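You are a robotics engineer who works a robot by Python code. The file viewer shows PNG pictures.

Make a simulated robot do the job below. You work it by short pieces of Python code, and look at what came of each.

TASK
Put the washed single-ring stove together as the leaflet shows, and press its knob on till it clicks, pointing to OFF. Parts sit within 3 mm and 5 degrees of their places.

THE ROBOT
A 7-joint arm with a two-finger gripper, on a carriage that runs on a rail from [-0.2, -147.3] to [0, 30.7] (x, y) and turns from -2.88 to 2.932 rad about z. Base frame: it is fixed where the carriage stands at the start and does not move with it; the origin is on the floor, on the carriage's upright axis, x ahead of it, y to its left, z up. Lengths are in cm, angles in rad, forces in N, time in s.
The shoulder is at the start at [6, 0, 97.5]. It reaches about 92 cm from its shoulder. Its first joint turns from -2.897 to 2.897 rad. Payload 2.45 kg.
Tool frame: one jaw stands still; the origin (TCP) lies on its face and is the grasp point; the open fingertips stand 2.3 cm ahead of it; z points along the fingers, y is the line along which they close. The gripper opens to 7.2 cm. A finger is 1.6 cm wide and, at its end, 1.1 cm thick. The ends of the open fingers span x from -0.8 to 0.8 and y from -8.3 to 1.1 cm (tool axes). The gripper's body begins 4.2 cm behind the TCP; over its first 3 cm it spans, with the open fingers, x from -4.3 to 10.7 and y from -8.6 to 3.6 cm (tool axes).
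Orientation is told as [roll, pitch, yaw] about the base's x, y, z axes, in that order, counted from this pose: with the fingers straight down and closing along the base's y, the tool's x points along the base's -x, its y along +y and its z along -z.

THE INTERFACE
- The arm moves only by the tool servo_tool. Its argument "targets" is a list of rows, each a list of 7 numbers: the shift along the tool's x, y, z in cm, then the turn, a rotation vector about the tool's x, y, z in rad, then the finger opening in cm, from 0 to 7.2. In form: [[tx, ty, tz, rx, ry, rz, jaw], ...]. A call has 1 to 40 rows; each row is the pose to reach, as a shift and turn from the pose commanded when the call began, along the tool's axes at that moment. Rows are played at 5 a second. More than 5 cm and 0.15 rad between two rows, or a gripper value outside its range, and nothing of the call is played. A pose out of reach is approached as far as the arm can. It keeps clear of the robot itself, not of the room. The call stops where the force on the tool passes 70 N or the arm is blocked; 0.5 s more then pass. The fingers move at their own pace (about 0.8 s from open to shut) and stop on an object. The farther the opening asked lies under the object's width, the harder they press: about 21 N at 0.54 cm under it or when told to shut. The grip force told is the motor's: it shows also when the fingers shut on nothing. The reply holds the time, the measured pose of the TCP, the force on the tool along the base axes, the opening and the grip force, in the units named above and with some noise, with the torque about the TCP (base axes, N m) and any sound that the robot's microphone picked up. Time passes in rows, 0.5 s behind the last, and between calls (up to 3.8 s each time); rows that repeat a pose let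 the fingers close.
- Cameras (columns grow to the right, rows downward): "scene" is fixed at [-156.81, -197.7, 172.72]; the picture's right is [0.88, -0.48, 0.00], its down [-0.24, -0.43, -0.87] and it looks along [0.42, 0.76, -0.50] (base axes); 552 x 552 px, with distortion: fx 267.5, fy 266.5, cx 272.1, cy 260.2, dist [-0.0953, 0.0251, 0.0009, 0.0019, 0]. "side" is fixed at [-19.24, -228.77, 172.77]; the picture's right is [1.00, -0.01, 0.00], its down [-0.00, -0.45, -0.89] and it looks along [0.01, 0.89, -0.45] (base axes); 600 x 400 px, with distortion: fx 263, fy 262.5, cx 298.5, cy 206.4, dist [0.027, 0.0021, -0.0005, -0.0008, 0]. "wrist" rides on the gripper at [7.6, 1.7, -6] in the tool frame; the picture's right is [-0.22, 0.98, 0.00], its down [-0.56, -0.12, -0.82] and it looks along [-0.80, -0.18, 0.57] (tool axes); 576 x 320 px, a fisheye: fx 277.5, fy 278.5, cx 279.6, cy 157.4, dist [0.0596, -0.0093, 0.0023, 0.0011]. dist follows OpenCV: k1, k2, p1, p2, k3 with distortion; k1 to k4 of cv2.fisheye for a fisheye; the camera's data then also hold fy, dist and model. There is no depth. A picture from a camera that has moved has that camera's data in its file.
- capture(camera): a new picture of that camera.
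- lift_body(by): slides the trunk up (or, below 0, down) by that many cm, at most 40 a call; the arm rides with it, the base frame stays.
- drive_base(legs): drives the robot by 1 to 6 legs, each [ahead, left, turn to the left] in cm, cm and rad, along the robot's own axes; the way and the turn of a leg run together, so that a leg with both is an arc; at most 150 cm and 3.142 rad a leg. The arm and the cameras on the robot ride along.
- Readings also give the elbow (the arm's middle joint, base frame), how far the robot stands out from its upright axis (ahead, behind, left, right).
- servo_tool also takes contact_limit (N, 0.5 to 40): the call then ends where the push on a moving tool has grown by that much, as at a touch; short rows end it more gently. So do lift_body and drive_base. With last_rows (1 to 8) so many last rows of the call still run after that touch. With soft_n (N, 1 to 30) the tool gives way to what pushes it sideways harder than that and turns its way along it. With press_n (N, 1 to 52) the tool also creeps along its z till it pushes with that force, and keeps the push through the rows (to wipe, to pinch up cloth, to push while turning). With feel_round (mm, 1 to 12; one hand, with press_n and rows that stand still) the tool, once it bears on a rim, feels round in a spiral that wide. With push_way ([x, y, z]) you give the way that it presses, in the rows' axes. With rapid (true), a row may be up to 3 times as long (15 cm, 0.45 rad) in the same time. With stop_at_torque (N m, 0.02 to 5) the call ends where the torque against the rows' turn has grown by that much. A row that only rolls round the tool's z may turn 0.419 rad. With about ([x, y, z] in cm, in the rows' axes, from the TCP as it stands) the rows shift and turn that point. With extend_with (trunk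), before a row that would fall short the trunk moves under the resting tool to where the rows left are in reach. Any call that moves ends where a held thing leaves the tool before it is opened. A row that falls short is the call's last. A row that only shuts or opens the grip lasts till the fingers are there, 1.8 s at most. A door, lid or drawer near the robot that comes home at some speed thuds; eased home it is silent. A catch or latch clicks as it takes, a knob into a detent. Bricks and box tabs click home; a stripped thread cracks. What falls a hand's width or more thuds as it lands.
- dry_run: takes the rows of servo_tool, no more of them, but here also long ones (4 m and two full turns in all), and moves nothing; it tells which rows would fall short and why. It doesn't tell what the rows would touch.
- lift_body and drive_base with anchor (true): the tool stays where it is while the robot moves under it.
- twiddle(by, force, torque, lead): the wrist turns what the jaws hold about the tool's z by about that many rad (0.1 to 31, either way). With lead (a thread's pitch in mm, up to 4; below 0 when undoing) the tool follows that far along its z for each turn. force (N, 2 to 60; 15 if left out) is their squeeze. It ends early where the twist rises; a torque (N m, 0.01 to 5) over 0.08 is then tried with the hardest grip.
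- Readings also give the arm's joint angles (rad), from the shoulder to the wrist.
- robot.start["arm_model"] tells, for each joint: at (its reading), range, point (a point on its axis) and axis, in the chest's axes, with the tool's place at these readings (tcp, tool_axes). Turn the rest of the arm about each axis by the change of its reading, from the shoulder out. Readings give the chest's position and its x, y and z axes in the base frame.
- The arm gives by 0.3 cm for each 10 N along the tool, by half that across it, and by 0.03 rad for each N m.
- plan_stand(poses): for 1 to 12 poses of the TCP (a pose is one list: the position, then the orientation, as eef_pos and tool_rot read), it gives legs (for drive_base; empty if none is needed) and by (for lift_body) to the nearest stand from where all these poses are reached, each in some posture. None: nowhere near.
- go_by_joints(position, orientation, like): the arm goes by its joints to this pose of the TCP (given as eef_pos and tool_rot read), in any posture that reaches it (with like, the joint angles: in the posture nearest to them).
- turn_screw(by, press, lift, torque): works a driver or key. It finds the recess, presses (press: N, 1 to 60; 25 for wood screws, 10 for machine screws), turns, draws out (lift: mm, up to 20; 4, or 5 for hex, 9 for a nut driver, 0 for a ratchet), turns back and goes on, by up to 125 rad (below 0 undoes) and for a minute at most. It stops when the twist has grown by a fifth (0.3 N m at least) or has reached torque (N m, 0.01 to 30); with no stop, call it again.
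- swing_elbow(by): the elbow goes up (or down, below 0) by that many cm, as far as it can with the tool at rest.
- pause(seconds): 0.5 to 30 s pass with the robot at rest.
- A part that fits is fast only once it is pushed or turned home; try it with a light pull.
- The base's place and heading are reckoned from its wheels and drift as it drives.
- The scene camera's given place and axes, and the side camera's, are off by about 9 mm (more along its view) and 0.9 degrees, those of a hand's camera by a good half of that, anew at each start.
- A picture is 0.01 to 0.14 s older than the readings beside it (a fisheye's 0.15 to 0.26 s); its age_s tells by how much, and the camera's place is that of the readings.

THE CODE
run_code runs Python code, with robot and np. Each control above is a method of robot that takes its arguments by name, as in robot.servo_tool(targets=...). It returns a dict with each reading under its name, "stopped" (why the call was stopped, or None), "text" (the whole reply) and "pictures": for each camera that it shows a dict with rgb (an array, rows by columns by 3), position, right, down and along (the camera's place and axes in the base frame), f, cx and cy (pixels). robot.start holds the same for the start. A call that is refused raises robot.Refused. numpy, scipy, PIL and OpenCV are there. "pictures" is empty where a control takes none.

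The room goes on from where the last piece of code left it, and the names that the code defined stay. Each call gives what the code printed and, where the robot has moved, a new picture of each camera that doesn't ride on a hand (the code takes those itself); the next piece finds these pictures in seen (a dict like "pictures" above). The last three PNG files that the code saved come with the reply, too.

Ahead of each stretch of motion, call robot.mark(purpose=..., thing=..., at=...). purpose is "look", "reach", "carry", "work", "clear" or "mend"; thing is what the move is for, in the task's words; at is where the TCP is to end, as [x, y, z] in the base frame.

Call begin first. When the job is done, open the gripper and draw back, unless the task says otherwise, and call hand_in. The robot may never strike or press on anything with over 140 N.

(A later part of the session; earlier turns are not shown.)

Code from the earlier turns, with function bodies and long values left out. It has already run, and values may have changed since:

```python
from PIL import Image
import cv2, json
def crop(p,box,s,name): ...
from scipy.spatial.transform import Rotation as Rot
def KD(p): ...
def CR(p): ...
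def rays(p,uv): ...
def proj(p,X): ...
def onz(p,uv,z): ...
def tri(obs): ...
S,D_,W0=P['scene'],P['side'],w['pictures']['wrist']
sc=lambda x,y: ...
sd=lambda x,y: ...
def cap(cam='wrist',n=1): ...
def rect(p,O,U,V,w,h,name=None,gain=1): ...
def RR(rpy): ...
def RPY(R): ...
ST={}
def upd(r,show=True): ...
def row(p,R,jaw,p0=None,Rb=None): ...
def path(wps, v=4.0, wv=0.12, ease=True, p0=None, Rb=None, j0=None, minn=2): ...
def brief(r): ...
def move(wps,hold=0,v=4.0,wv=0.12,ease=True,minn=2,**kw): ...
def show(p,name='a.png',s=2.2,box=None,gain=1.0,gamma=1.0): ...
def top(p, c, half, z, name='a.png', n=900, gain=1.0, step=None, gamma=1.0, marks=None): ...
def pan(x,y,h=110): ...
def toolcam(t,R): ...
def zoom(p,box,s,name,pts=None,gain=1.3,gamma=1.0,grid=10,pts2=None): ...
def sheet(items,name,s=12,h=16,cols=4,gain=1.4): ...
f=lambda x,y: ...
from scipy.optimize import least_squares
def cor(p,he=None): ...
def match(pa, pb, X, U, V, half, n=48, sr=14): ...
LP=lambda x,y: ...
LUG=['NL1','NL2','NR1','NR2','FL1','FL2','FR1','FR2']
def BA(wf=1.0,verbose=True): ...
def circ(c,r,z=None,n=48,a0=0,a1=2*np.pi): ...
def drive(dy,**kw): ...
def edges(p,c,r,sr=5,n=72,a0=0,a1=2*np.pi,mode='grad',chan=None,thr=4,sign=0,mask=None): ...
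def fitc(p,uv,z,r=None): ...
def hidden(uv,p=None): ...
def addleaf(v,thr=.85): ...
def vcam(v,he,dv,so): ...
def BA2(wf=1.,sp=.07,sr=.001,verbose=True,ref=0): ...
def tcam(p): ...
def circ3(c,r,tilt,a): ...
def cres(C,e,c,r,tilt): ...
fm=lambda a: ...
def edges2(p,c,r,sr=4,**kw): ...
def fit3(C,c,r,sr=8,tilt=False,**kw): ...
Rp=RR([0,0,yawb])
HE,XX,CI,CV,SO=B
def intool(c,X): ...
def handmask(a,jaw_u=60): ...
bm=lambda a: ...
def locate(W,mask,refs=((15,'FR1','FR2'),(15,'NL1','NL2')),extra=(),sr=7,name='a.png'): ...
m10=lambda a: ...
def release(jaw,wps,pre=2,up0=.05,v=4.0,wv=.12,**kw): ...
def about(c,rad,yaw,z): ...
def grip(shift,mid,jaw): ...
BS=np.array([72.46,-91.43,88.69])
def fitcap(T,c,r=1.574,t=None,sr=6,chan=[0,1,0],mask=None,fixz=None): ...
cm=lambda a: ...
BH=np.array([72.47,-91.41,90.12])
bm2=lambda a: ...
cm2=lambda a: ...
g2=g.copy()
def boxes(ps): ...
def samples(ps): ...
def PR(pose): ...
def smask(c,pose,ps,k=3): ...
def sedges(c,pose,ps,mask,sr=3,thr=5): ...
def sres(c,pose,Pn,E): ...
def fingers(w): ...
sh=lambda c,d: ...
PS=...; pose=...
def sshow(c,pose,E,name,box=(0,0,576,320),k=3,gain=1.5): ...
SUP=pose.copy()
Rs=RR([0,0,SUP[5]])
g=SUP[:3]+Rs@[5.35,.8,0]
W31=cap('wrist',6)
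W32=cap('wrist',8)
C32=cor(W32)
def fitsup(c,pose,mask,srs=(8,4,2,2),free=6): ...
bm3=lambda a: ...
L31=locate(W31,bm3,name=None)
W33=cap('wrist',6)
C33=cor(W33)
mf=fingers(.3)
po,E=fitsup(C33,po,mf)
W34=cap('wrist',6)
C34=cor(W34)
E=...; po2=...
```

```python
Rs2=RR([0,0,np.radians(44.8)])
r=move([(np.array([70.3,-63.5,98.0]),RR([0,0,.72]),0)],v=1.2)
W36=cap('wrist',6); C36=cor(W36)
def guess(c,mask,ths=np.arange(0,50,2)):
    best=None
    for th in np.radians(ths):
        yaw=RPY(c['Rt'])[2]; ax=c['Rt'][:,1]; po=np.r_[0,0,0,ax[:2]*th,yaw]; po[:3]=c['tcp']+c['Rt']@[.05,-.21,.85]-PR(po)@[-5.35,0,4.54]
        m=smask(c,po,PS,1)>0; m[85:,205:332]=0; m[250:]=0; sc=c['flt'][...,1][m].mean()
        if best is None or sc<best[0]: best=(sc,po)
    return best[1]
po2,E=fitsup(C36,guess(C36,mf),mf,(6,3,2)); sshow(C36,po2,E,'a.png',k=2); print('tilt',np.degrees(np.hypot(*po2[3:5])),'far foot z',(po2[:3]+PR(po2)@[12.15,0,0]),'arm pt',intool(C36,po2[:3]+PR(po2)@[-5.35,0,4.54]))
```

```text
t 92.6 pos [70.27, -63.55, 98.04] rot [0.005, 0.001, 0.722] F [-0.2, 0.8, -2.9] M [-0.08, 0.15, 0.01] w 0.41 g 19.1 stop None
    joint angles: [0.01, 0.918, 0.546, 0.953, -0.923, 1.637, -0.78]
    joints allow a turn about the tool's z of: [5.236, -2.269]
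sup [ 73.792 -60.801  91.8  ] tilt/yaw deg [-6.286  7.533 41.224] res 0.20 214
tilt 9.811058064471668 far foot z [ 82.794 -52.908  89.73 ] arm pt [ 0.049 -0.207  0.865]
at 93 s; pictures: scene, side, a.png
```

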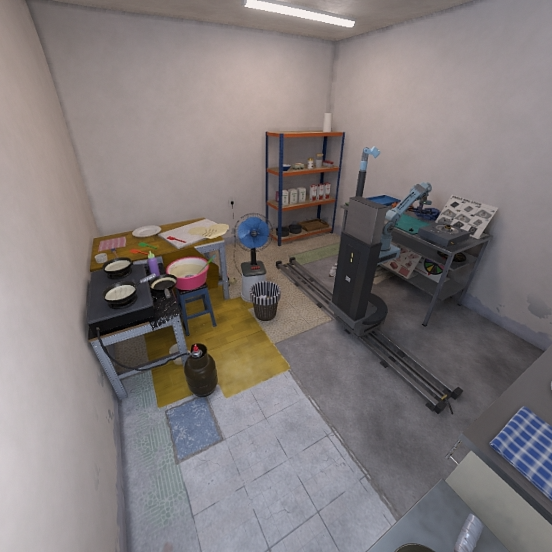

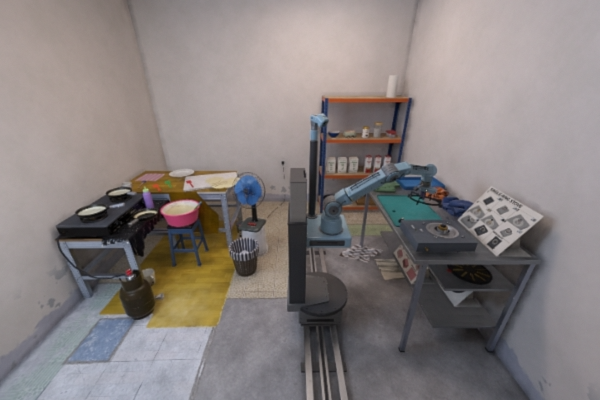

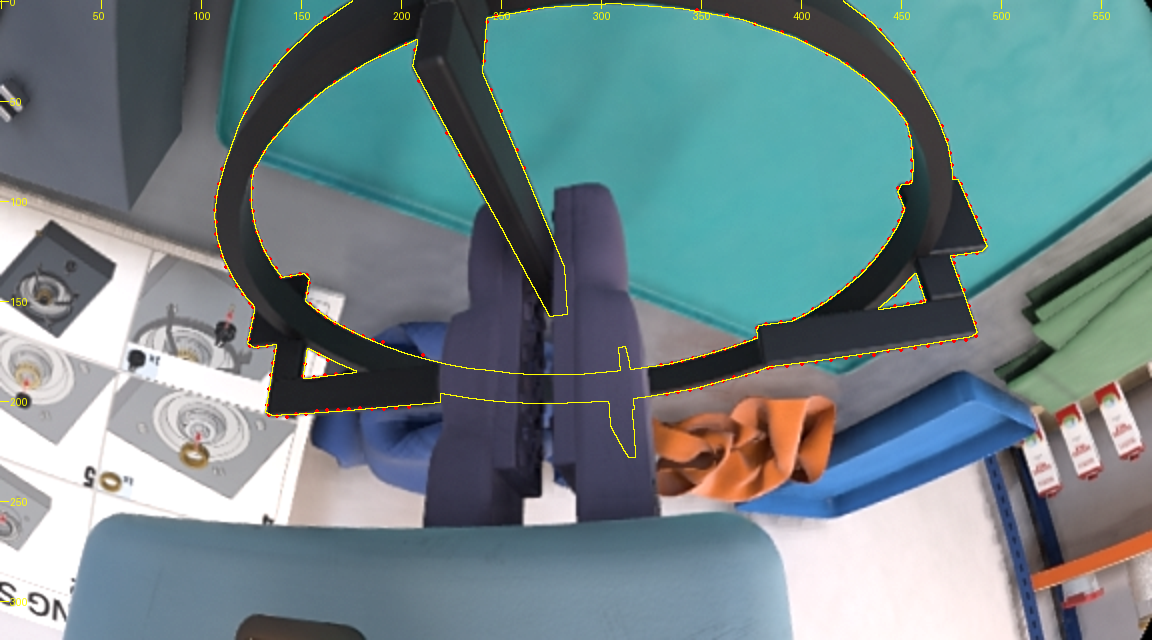

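```python
SO_=np.r_[np.mean([XX[n] for n in LUG],0)[:2],87.35]; Rs2=RR([0,0,np.radians(44.85)])
def tcp_for(th):
    return SO_+Rs2@[-(12.15-17.5*np.cos(th)+4.54*np.sin(th))-.05,.21,-(17.5*np.sin(th)+4.54*np.cos(th))-.865]
h=tcp_for(np.radians(11))+[0,0,1.3]; print(h,tcp_for(0))
r=move([(h+[0,6,.9],Rs2,0),(h,Rs2,0)],v=2.6)
W37=cap('wrist',8); C37=cor(W37)
def both(W,name='a.png'):
    C=cor(W); po,E=fitsup(C,guess(C,mf,np.arange(-2,30,1.)),mf,(4,2,2))
    m=cv2.dilate(smask(C,po,PS,1),np.ones((9,9),np.uint8))
    for X,r_ in ((BS,3.1),(BH,2.7),(BH+[0,0,.9],1.7)): cv2.fillConvexPoly(m,cv2.convexHull(proj(C,circ(X,r_+.25)).astype(np.int32)),1)
    mk=lambda a: mf(a) or not(0<=a[0]<576 and 0<=a[1]<320) or m[int(a[1]),int(a[0])]>0
    L=locate(W,mk,refs=((1,'FR1','FR2'),(1,'NL1','NL2'),(1,'OFF','OFF')),name=name,sr=5)
    po,E=fitsup(L,po+np.r_[L['position']-C['position'],0,0,0],mf,(3,2))
    Rf=Rot.from_rotvec([0,0,np.radians(44.82)]).as_matrix()
    print('tilt',np.degrees(Rf.T@np.r_[po[3:5],0]),'arm pt',intool(L,po[:3]+PR(po)@[-5.35,0,4.54]))
    for nm,q in (('far',[11.3,0,0]),('left',[0,11.3,0]),('near',[-11.3,0,0]),('right',[0,-11.3,0])): print(nm,Rf.T@(po[:3]+PR(po)@q-SO_)-q)
    return L,po,E
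L37,po,E=both(W37); sshow(L37,po,E,'b.png',k=2)
```

```text
[ 69.365 -94.183  97.311] [ 68.523 -95.021  92.755]
t 95.8 pos [69.37, -94.34, 97.25] rot [0.0, 0.0, 0.783] F [-0.7, -0.4, -3.0] M [-0.04, 0.09, -0.02] w 0.41 g 19.1 stop None
    joint angles: [0.496, 0.923, 0.569, 0.981, -0.935, 1.606, -1.283]
    joints allow a turn about the tool's z of: [5.76, -1.745]
sup [ 72.625 -91.459  90.992] tilt/yaw deg [-7.796  7.768 44.711] res 0.21 215
loc [-0.02   0.259 -0.169] [0.152 0.634 1.055] cost 4.4 [42, 44] 1 sd [0.026 0.03  0.026] tcp [ 69.368 -94.102  97.17 ] cmd [ 69.365 -94.183  97.311]
sup [ 72.589 -91.188  90.817] tilt/yaw deg [-7.795  7.79  44.775] res 0.20 216
tilt [-0.038 11.02   0.   ] arm pt [ 0.045 -0.207  0.87 ]
far [0.078 0.05  1.307]
left [0.295 0.06  3.458]
near [0.495 0.069 5.627]
right [0.278 0.06  3.476]
at 96 s; pictures: scene, side, a.png, b.png
```

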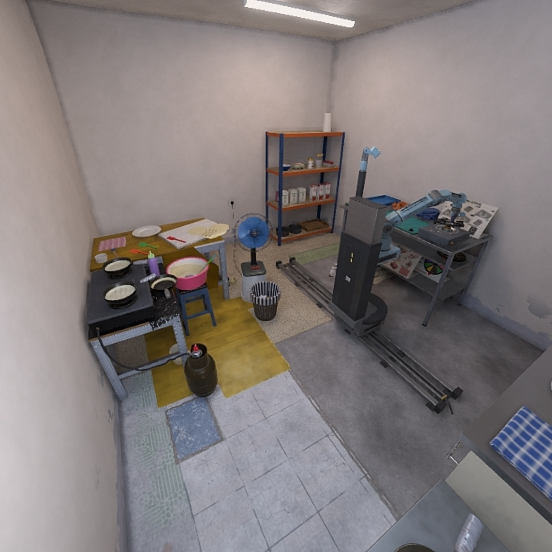

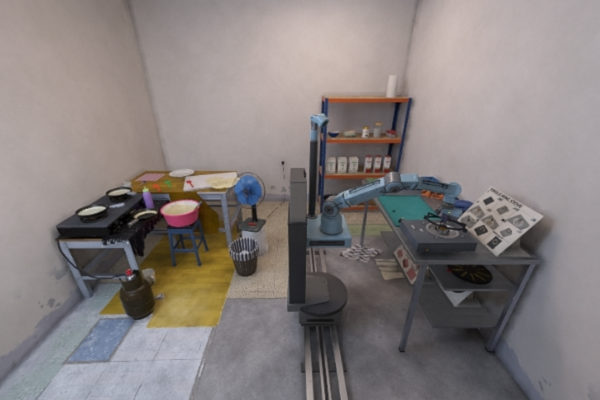

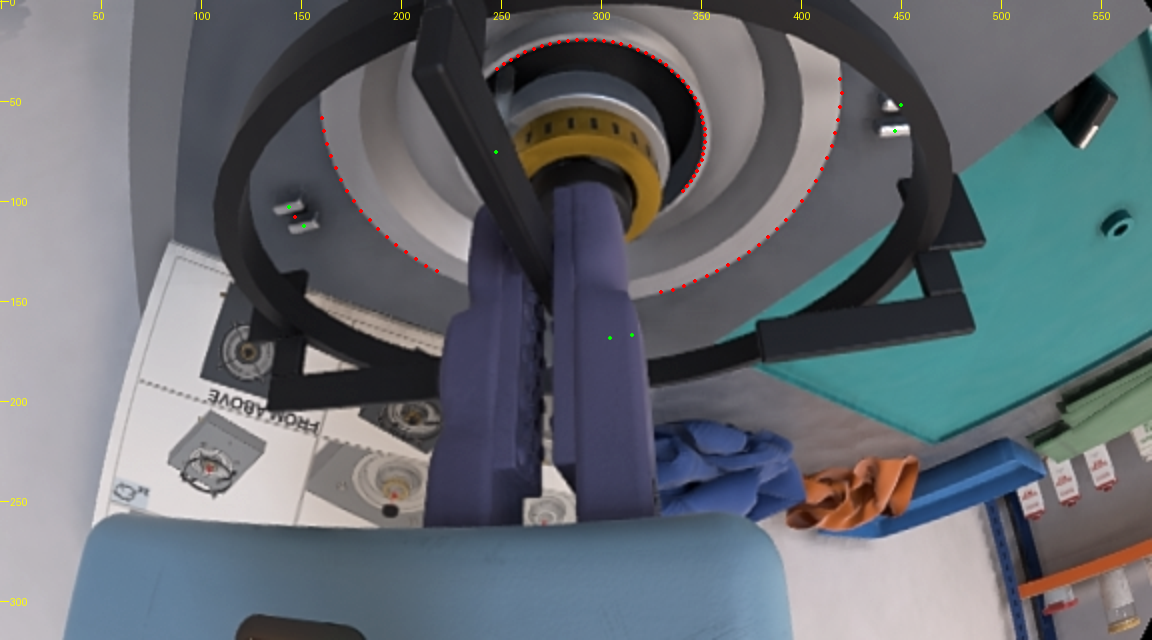

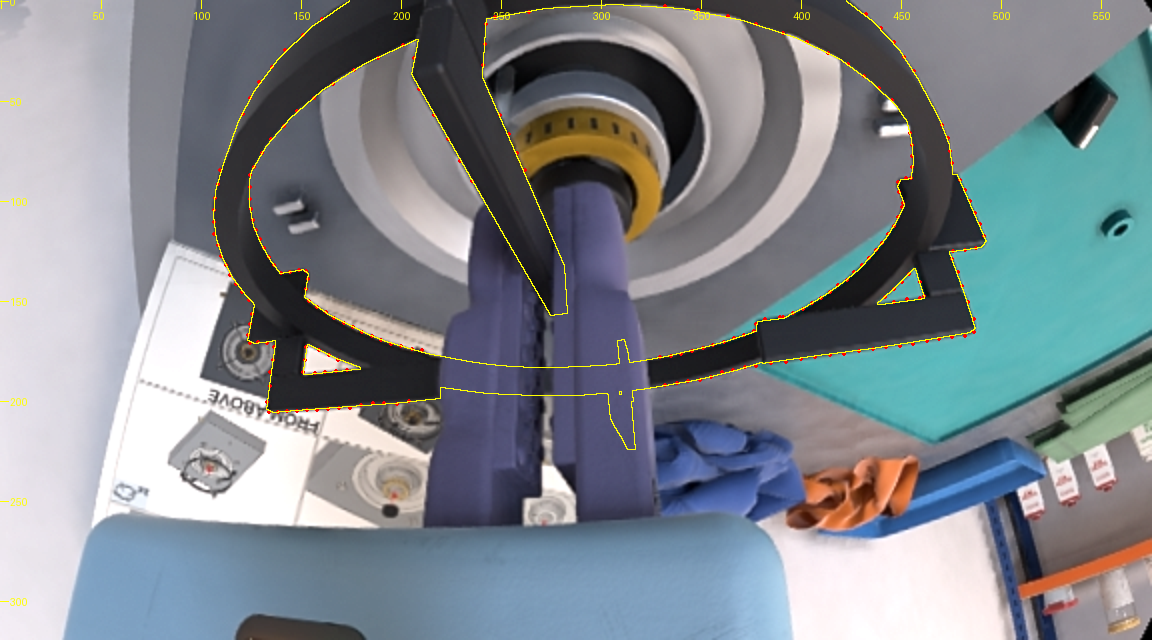

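```python
wps=[(tcp_for(np.radians(a)),Rs2,0) for a in (11,9,7,4.8)]
r=move(wps,v=.45,ease=False,contact_limit=8)
W38=cap('wrist',8); L38,po,E=both(W38)
```

```text
t 97.7 pos [68.87, -94.77, 94.38] rot [0.0, -0.008, 0.784] F [0.1, 1.0, -1.6] M [0.12, -0.11, 0.01] w 0.41 g 19.2 stop None
    joint angles: [0.525, 0.935, 0.578, 1.058, -0.909, 1.501, -1.23]
    joints allow a turn about the tool's z of: [5.934, -1.745]
sup [ 72.567 -91.549  88.363] tilt/yaw deg [-3.839  3.927 44.809] res 0.20 214
loc [-0.059  0.064  0.221] [-0.775  0.433  0.059] cost 3.4 [49, 46] 0 sd [0.021 0.025 0.022] tcp [ 68.918 -94.754  94.5  ] cmd [ 68.835 -94.71   94.203]
sup [ 72.503 -91.493  88.573] tilt/yaw deg [-3.879  3.952 44.812] res 0.20 214
tilt [0.035 5.538 0.   ] arm pt [ 0.047 -0.215  0.885]
far [-0.043 -0.098  0.133]
left [ 0.012 -0.096  1.23 ]
near [ 0.063 -0.095  2.314]
right [ 0.008 -0.096  1.217]
at 98 s; pictures: scene, side, a.png
```

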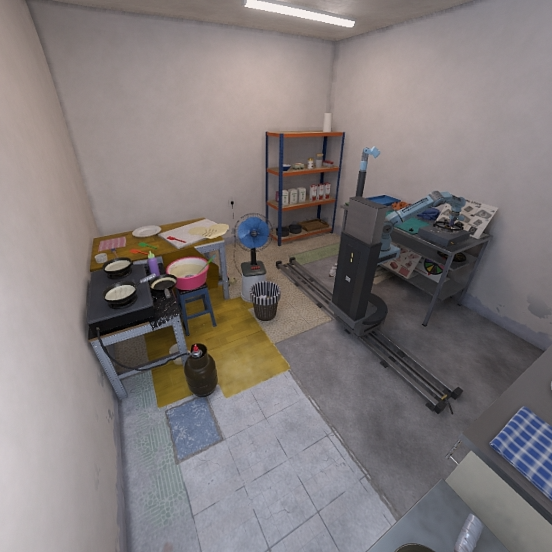

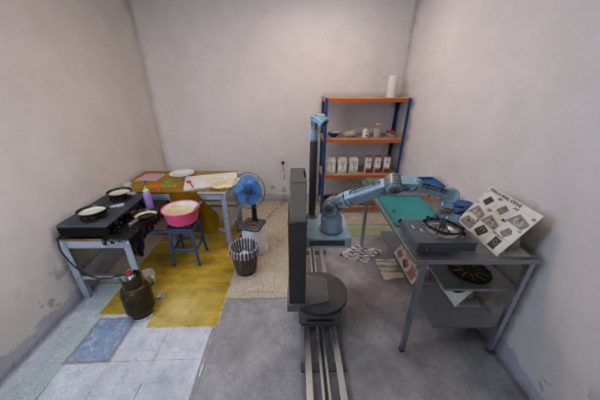

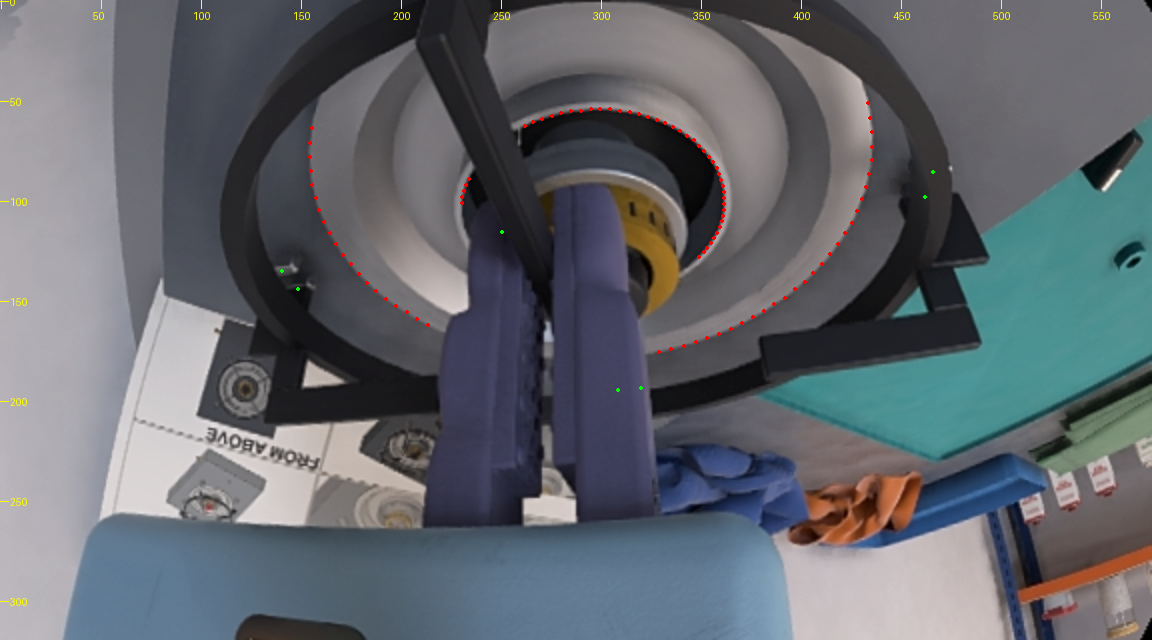

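```python
off=Rs2@[-.03,.07,0]
wps=[(tcp_for(np.radians(a))+off,Rs2,0) for a in (3.5,1.5,0)]+[(tcp_for(0)+off+[0,0,-.5],Rs2,0)]
r=move(wps,v=.3,ease=False,contact_limit=5)
W39=cap('wrist',8); L39,po,E=both(W39)
```

```text
t 99.7 pos [68.53, -94.89, 93.03] rot [0.003, 0.003, 0.783] F [0.0, 0.2, 0.2] M [-0.08, 0.03, -0.04] w 0.41 g 19.1 stop stopped in row 7: the force on the tool changed by as much as was asked; the commanded pose now lies on the row's line, as far along as the tool got
    joint angles: [0.529, 0.944, 0.569, 1.086, -0.906, 1.47, -1.211]
    joints allow a turn about the tool's z of: [5.934, -1.92]
    stopped in row 7: the force on the tool changed by as much as was asked; the commanded pose now lies on the row's line, as far along as the tool got
sup [ 72.399 -91.345  87.486] tilt/yaw deg [-0.13   0.068 44.76 ] res 0.21 205
loc [ 0.024 -0.09  -0.044] [ 0.308  1.916 -0.059] cost 3.6 [51, 37] 0 sd [0.022 0.024 0.024] tcp [ 68.516 -95.008  92.896] cmd [ 68.53 -94.89  93.03]
sup [ 72.402 -91.432  87.425] tilt/yaw deg [-0.113  0.181 44.755] res 0.22 205
tilt [0.048 0.208 0.   ] arm pt [ 0.045 -0.211  0.9  ]
far [-0.018  0.006  0.034]
left [-0.005  0.019  0.084]
near [-0.018  0.032  0.116]
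right [-0.031  0.019  0.065]
at 100 s; pictures: scene, side, a.png
```

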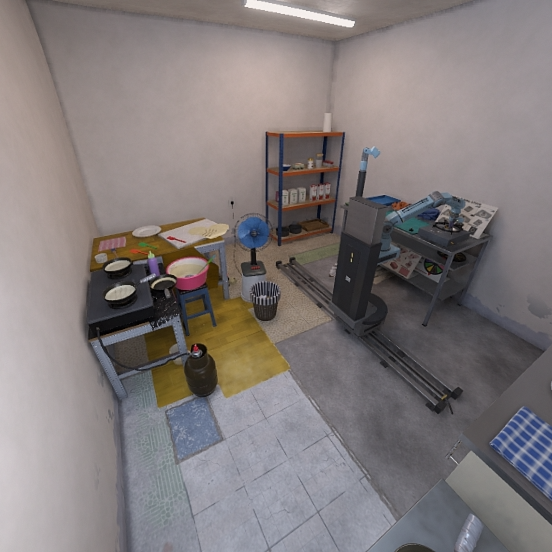

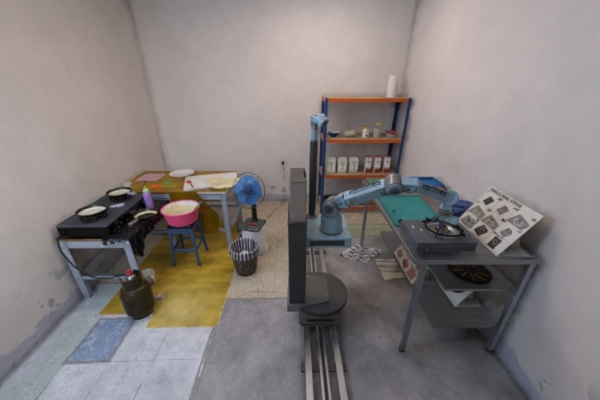

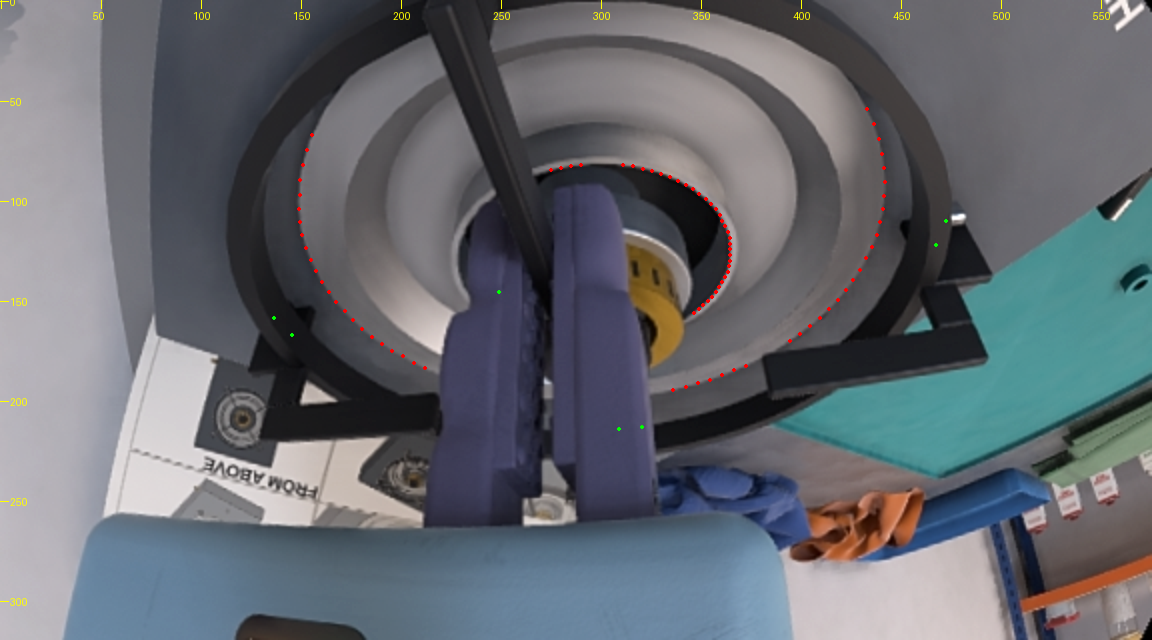

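```python
K0=np.array([56.5,-68.7,82.0])
KV=[CV[4],CV[15],L31,L37,cor(W0),CV[7]]
sheet([(c,proj(c,K0)[0]) for c in KV],'a.png',s=8,h=30,cols=3,gain=2.2)
```

```text
at 100 s; pictures: a.png
```

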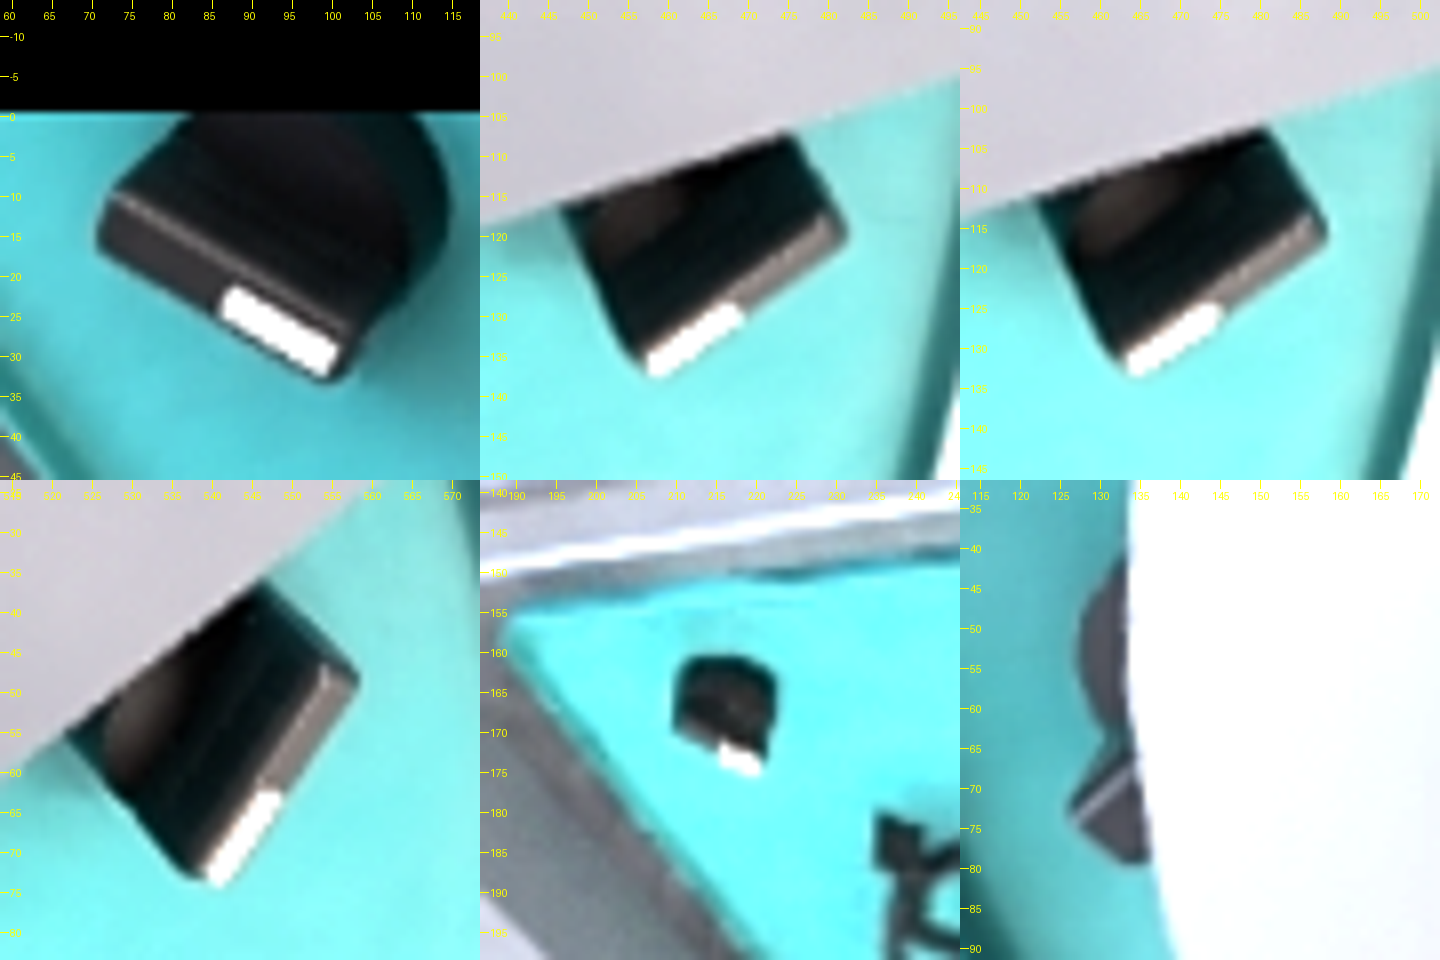

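```python
k1=tri([(KV[0],(100.0,31.0)),(KV[1],(457.8,136.2)),(KV[2],(463.6,132.3)),(KV[3],(540,73.6))]); k2=tri([(KV[0],(86.8,22.8)),(KV[1],(468.8,129.2)),(KV[2],(474.9,125.2)),(KV[3],(547.5,62.2))])
k3=tri([(KV[0],(71.6,13.0)),(KV[1],(481.2,118.8)),(KV[2],(487.3,114.7)),(KV[3],(556.4,47.2))]); print(k1,k2,k3,sep='\n')
d=k1[0]-k3[0]; print(np.degrees(np.arctan2(d[1],d[0])),np.linalg.norm(d))
top(KV[0],(k1[0]+k3[0])/2,4,k1[0][2],'a.png',gain=2)
print(tri([(CV[8],(78.6,26.4)),(CV[3],(53.6,47.3)),(CV[9],(19.5,120.5))]),XX['spin'])
```

```text
(array([ 58.1 , -67.72,  83.05]), [array([-0.2, -0.3]), array([-0.1,  0.1]), array([0., 0.]), array([-0.2,  0. ])])
(array([ 56.72, -68.52,  83.06]), [array([-0.4, -0.3]), array([-0.2, -0.1]), array([-0.3, -0.2]), array([0.3, 0.4])])
(array([ 55.11, -69.55,  82.92]), [array([-0.5, -0.4]), array([-0. , -0.1]), array([-0.1, -0.1]), array([-0.2,  0.5])])
31.468305148835817 3.50797662477959
(array([ 56.14, -91.42,  87.45]), [array([-0.1,  0.3]), array([0.1, 0. ]), array([-0. , -0.2])]) [ 56.122 -91.39   88.547]
at 100 s; pictures: a.png
```

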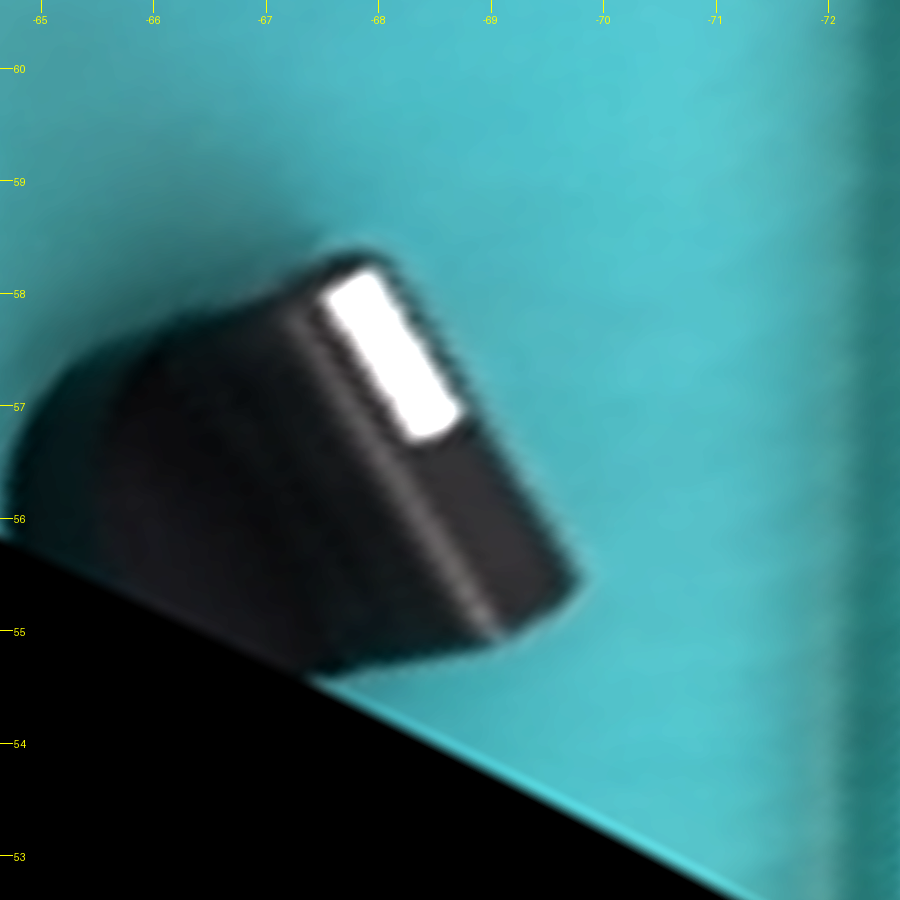

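```python
ST['cp']=tcp_for(0)+off+[0,0,.12]; ST['cR']=Rs2
KN=np.array([56.6,-68.62,83.0]); Rk=RR([0,0,np.radians(31.0)]); g=KN+1.05*Rk[:,1]; g[2]=85.7
robot.mark(purpose='clear',thing='pan support',at=list(ST['cp']+[-2,2.5,5.2]))
r=release(1.3,[(ST['cp']+Rs2@[0,.35,-3.2],Rs2,1.3),(ST['cp']+[-2,2.5,5.2],Rs2,1.3)],up0=0,v=2.5)
W40=cap('wrist',6)
robot.mark(purpose='reach',thing='knob',at=[g[0],g[1],84.0])
r=move([(g+[1.5,-4,10],Rk,2.2),(g+[0,0,3],Rk,2.2),(g,Rk,2.2)],v=3.5)
W41=cap('wrist',8); C41=cor(W41); T41=tcam(W41); print(C41['tcp'],ST['cp'])
show(W40,'a.png',gain=1.3); zoom(W41,(170,40,330,190),7,'b.png',None,2.2,gamma=.8)
top(C41,KN,3.5,83.0,'c.png',gain=2)
```

```text
t 102.1 pos [66.52, -92.31, 98.08] rot [0.001, 0.003, 0.783] F [-0.7, -0.5, -0.2] M [0.02, -0.01, 0.01] w 1.28 g 0.0 stop None
    joint angles: [0.527, 0.827, 0.579, 1.164, -0.878, 1.511, -1.199]
    joints allow a turn about the tool's z of: [5.934, -1.92]
t 104.9 pos [55.95, -67.55, 85.66] rot [0.001, 0.0, 0.543] F [0.1, 0.2, 0.4] M [0.02, -0.03, -0.01] w 2.07 g 0.1 stop None
    joint angles: [0.194, 0.74, 0.56, 1.812, -0.78, 0.876, -0.119]
    joints allow a turn about the tool's z of: [5.585, -3.142]
[ 56.077 -67.629  85.576] [ 56.059 -67.72   85.7  ]
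at 105 s; pictures: scene, side, a.png, b.png, c.png
```

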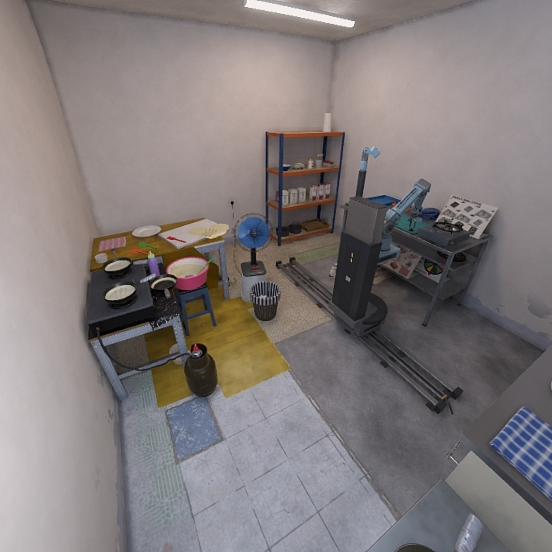

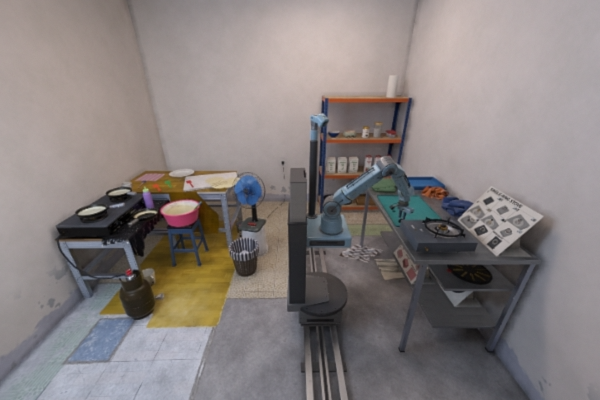

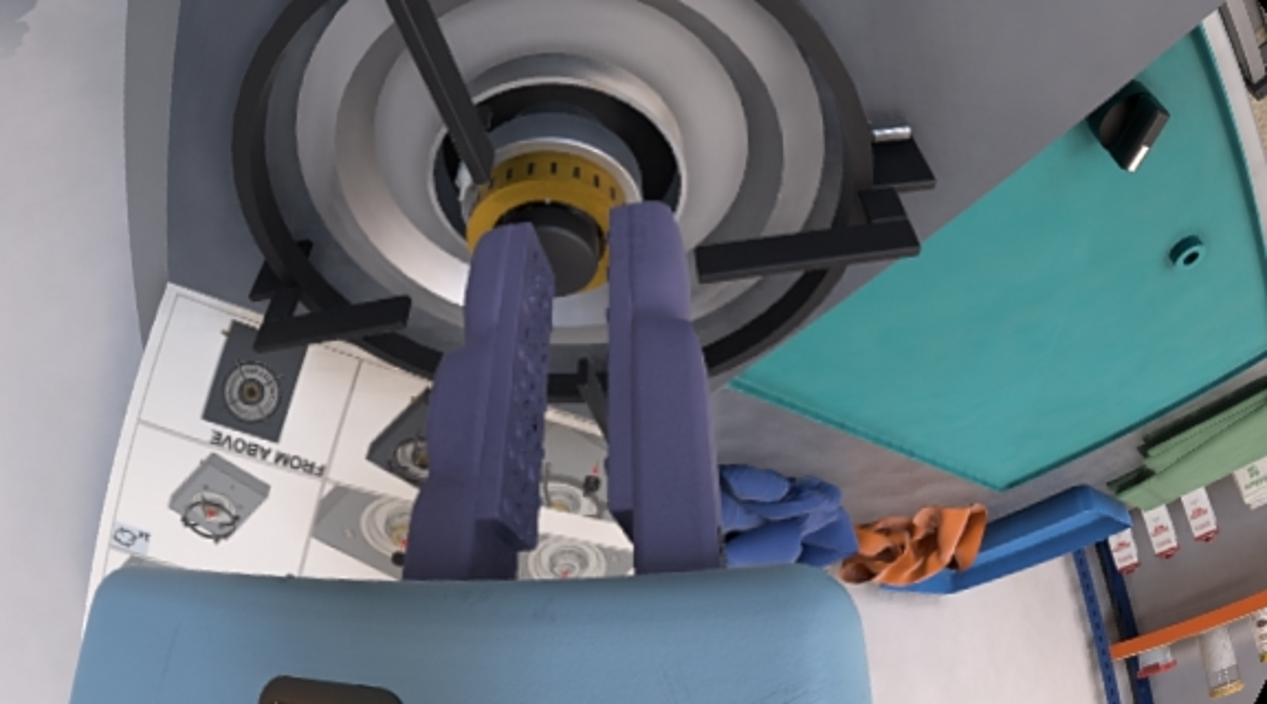

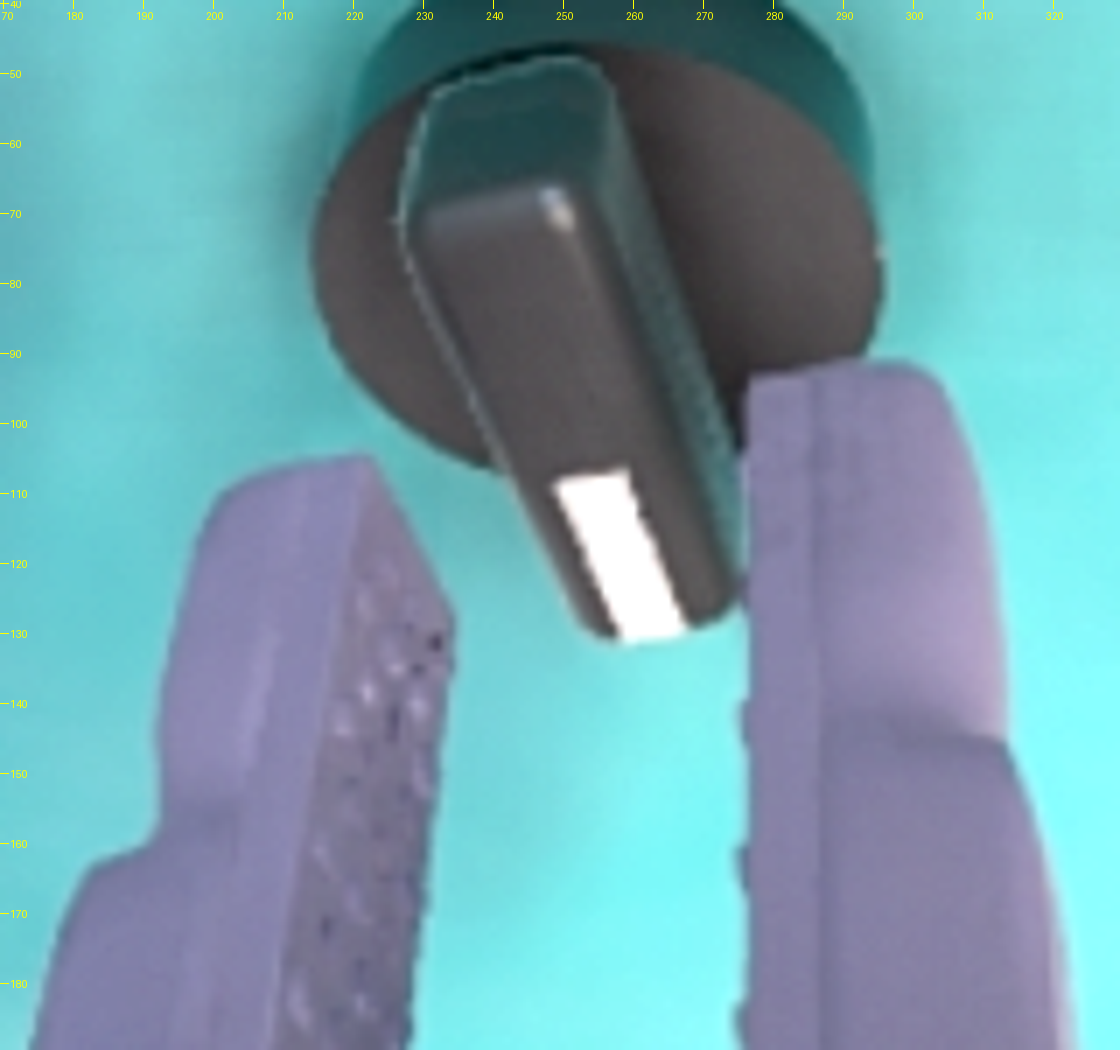

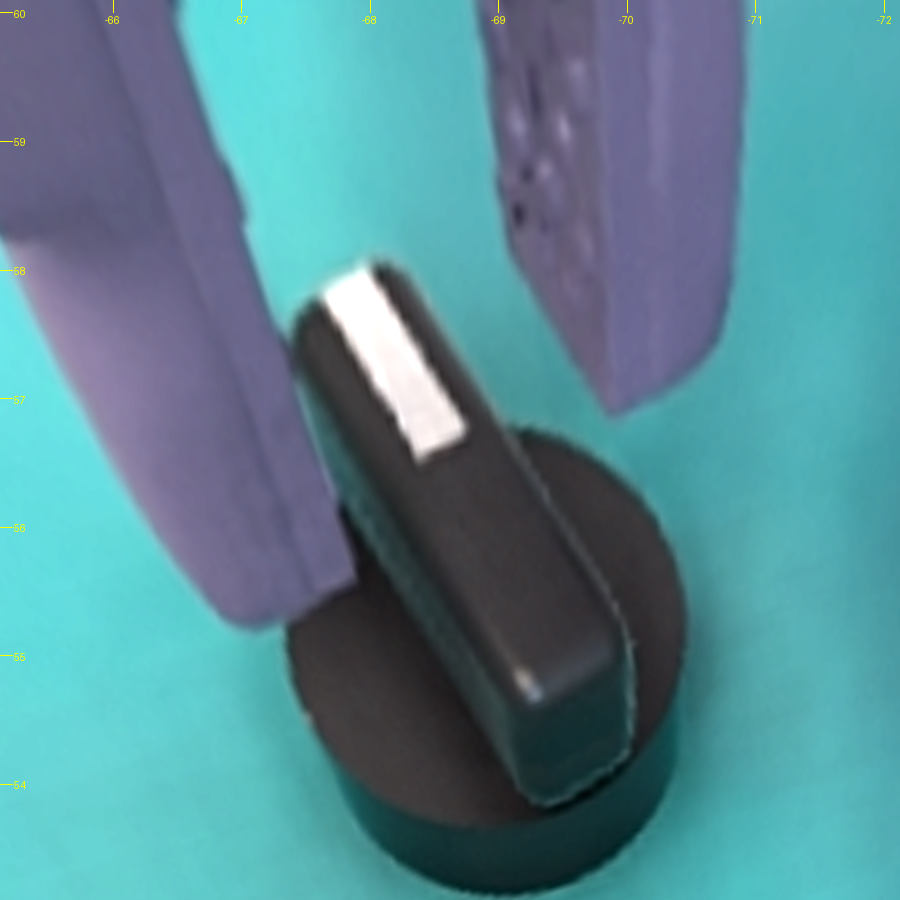

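```python
wm=onz(C41,[(248.6,108.4),(259.1,106.6),(267.4,129.7),(258.4,131.3)],83.05); print(wm,(wm[0]+wm[1])/2,(wm[2]+wm[3])/2)
km=lambda a:(236<a[0]<296 and a[1]>89)
def fitknob(C,c,r,t,mask,sr=4,free=('r','t'),up=1):
    c=np.array(c,float)
    for s_ in (sr,2.5):
        a=np.arctan2(*(C['position']-c)[[1,0]])
        e1=edges(C,c,r,s_,n=40,a0=a+1.6,a1=a+4.75,chan=[0,1,0],sign=1,mask=mask); e2=edges(C,c-[0,0,up*t],r,s_,n=30,a0=a-1.45,a1=a+1.55,chan=[0,1,0],sign=1,mask=mask,thr=1.5)
        e3=edges(C,c,r,s_,n=30,a0=a-1.45,a1=a+1.55,chan=[1,0,0],sign=-1,mask=mask,thr=2.5)
        s=least_squares(lambda x:np.r_[cres(C,np.vstack([e1,e3]) if len(e3) else e1,x[:3],r,[0,0]),cres(C,e2,x[:3]-[0,0,up*(x[3] if 't' in free else t)],r,[0,0])],np.r_[c,t],loss='soft_l1',f_scale=.3); c=s.x[:3]; t=s.x[3]
    print('knob r',r,c,'t',round(t,3),'bottom',round(c[2]-up*t,3),round(float(np.median(abs(s.fun))),2),len(e1),len(e2),len(e3)); return c,t,np.vstack([e for e in (e1,e2,e3) if len(e)])
for r_ in (1.75,1.8,1.85): c,t,e=fitknob(C41,[56.45,-68.65,81.65],r_,1.3,km); print(intool(C41,c))
zoom(W41,(190,15,320,140),8,'a.png',e,2.2,gamma=.8)
e4=edges(CV[4],[56.6,-68.62,80.3],1.8,4,n=20,a0=.2,a1=1.9,chan=[0,1,0],sign=1); print(fitc(CV[4],e4,80.3,1.8),fitc(CV[4],e4,80.5,1.8))
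```

```text
[[ 56.704 -68.764  83.05 ]
 [ 56.468 -68.373  83.05 ]
 [ 57.761 -67.626  83.05 ]
 [ 57.996 -67.986  83.05 ]] [ 56.586 -68.569  83.05 ] [ 57.879 -67.806  83.05 ]
knob r 1.75 [ 56.143 -68.703  81.924] t 1.225 bottom 80.699 0.27 15 30 28
[ 0.495 -0.959  3.65 ]
knob r 1.8 [ 56.364 -68.661  81.652] t 1.261 bottom 80.391 0.25 15 30 28
[ 0.284 -1.037  3.922]
knob r 1.85 [ 56.577 -68.62   81.385] t 1.291 bottom 80.094 0.26 15 30 27
[ 0.08  -1.114  4.189]
(array([ 56.702, -68.453,   1.81 ]), 0.007, 16) (array([ 56.648, -68.306,   1.795]), 0.007, 16)
at 105 s; pictures: a.png
```

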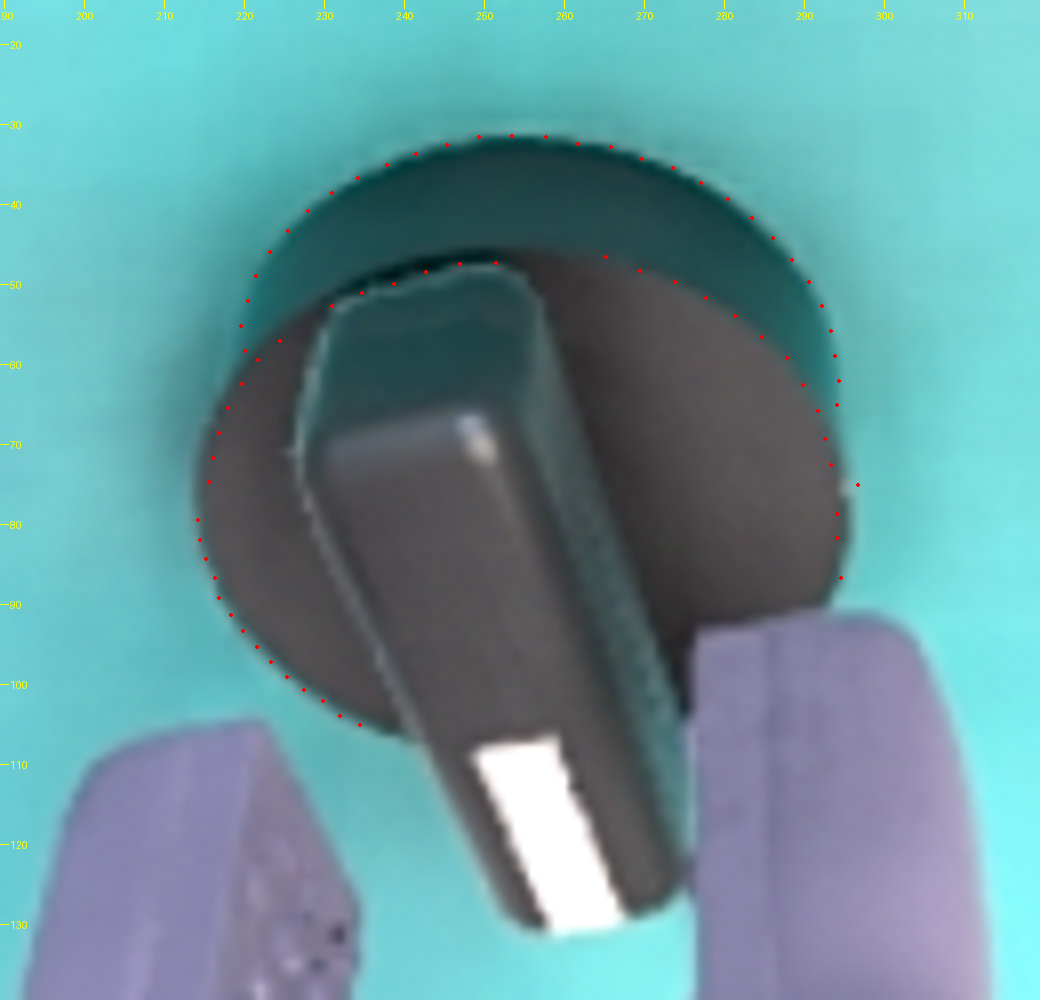

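```python
g=ST['cp']+Rk@[.2,-.18,1.62]
r=move([(g,Rk,1.9)],v=.6,ease=False,contact_limit=4)
W42=cap('wrist',6); T42=tcam(W42); print(cor(W42)['tcp'])
fk=fingers(1.9); km=lambda a: fk(a) or (222<a[0]<262 and a[1]>62)
kT,t,e=fitknob(T42,[0,-.85,2.37],1.81,1.27,km,free=(),up=-1,sr=5)
zoom(W42,(180,30,330,190),7,'a.png',e,2.2,gamma=.8);
```

```text
t 106.0 pos [55.92, -67.97, 84.07] rot [0.001, 0.0, 0.543] F [-0.1, 0.2, 0.5] M [0.03, 0.0, 0.01] w 2.07 g 0.0 stop None
    joint angles: [0.188, 0.761, 0.541, 1.826, -0.789, 0.836, -0.094]
    joints allow a turn about the tool's z of: [5.585, -3.142]
[ 55.901 -68.034  84.08 ]
knob r 1.81 [ 0.079 -0.807  2.123] t 1.27 bottom 3.393 0.2 1 21 1
at 106 s; pictures: scene, side, a.png
```

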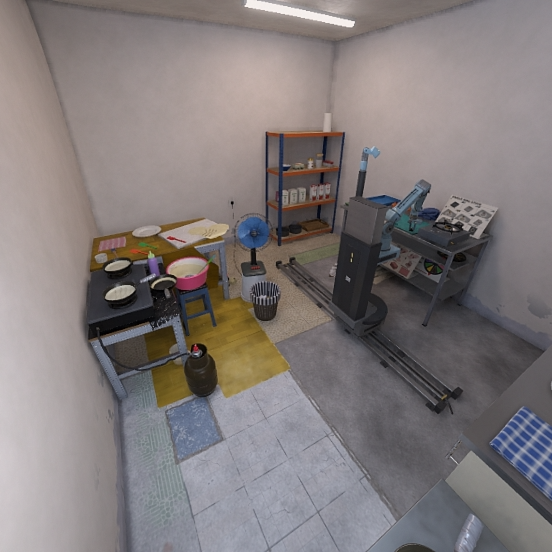

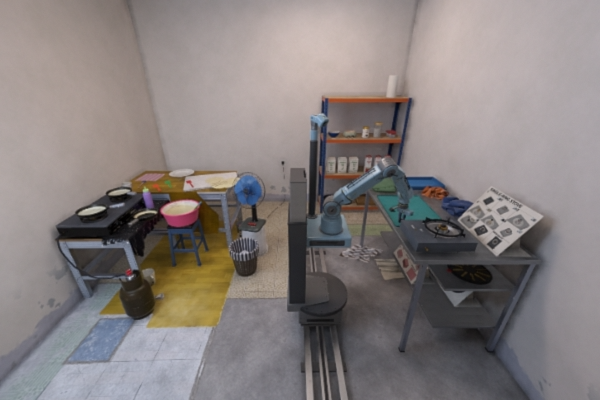

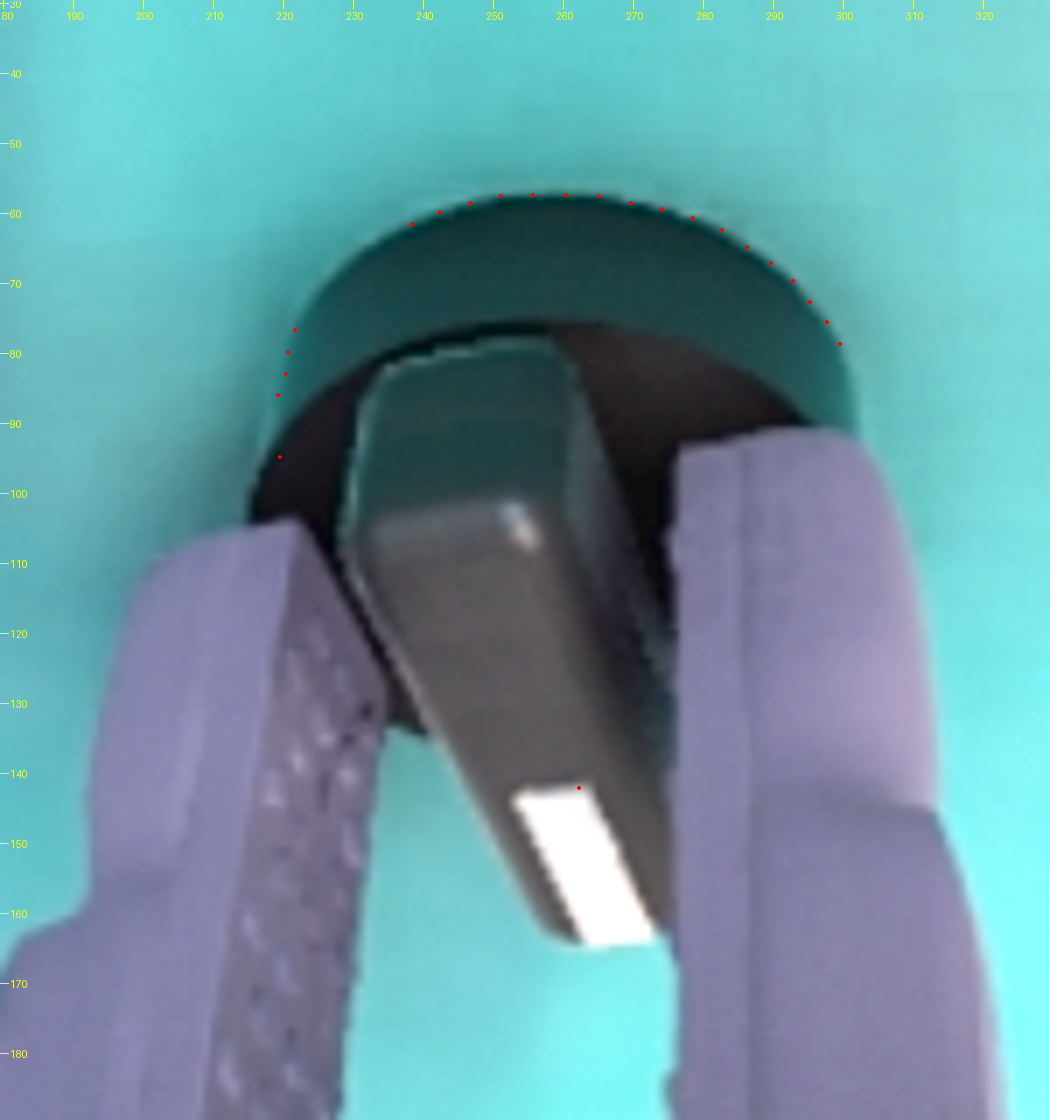

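```python
r=grip([-.08,-.33,.08],1.4,0.3)
W43=cap('wrist',8); T43=tcam(W43); C43=cor(W43); print(C43['tcp'])
M=Image.new('RGB',(1500,1050)); M.paste(zoom(W43,(215,50,320,180),7,None,None,2.2,gamma=.8),(0,0)); M.paste(zoom(W41,(205,25,310,155),7,None,None,2.2,gamma=.8),(750,0)); M.save('a.png')
```

```text
t 107.0 pos [56.05, -68.16, 84.09] rot [0.0, 0.0, 0.543] F [0.6, 0.8, 0.4] M [0.06, 0.01, -0.02] w 1.14 g 15.5 stop None
    mean force: [-0.23, -0.44, 0.03]
    joint angles: [0.19, 0.766, 0.539, 1.819, -0.791, 0.838, -0.101]
    joints allow a turn about the tool's z of: [5.585, -3.142]
[ 56.194 -68.022  83.929]
at 107 s; pictures: scene, side, a.png
```

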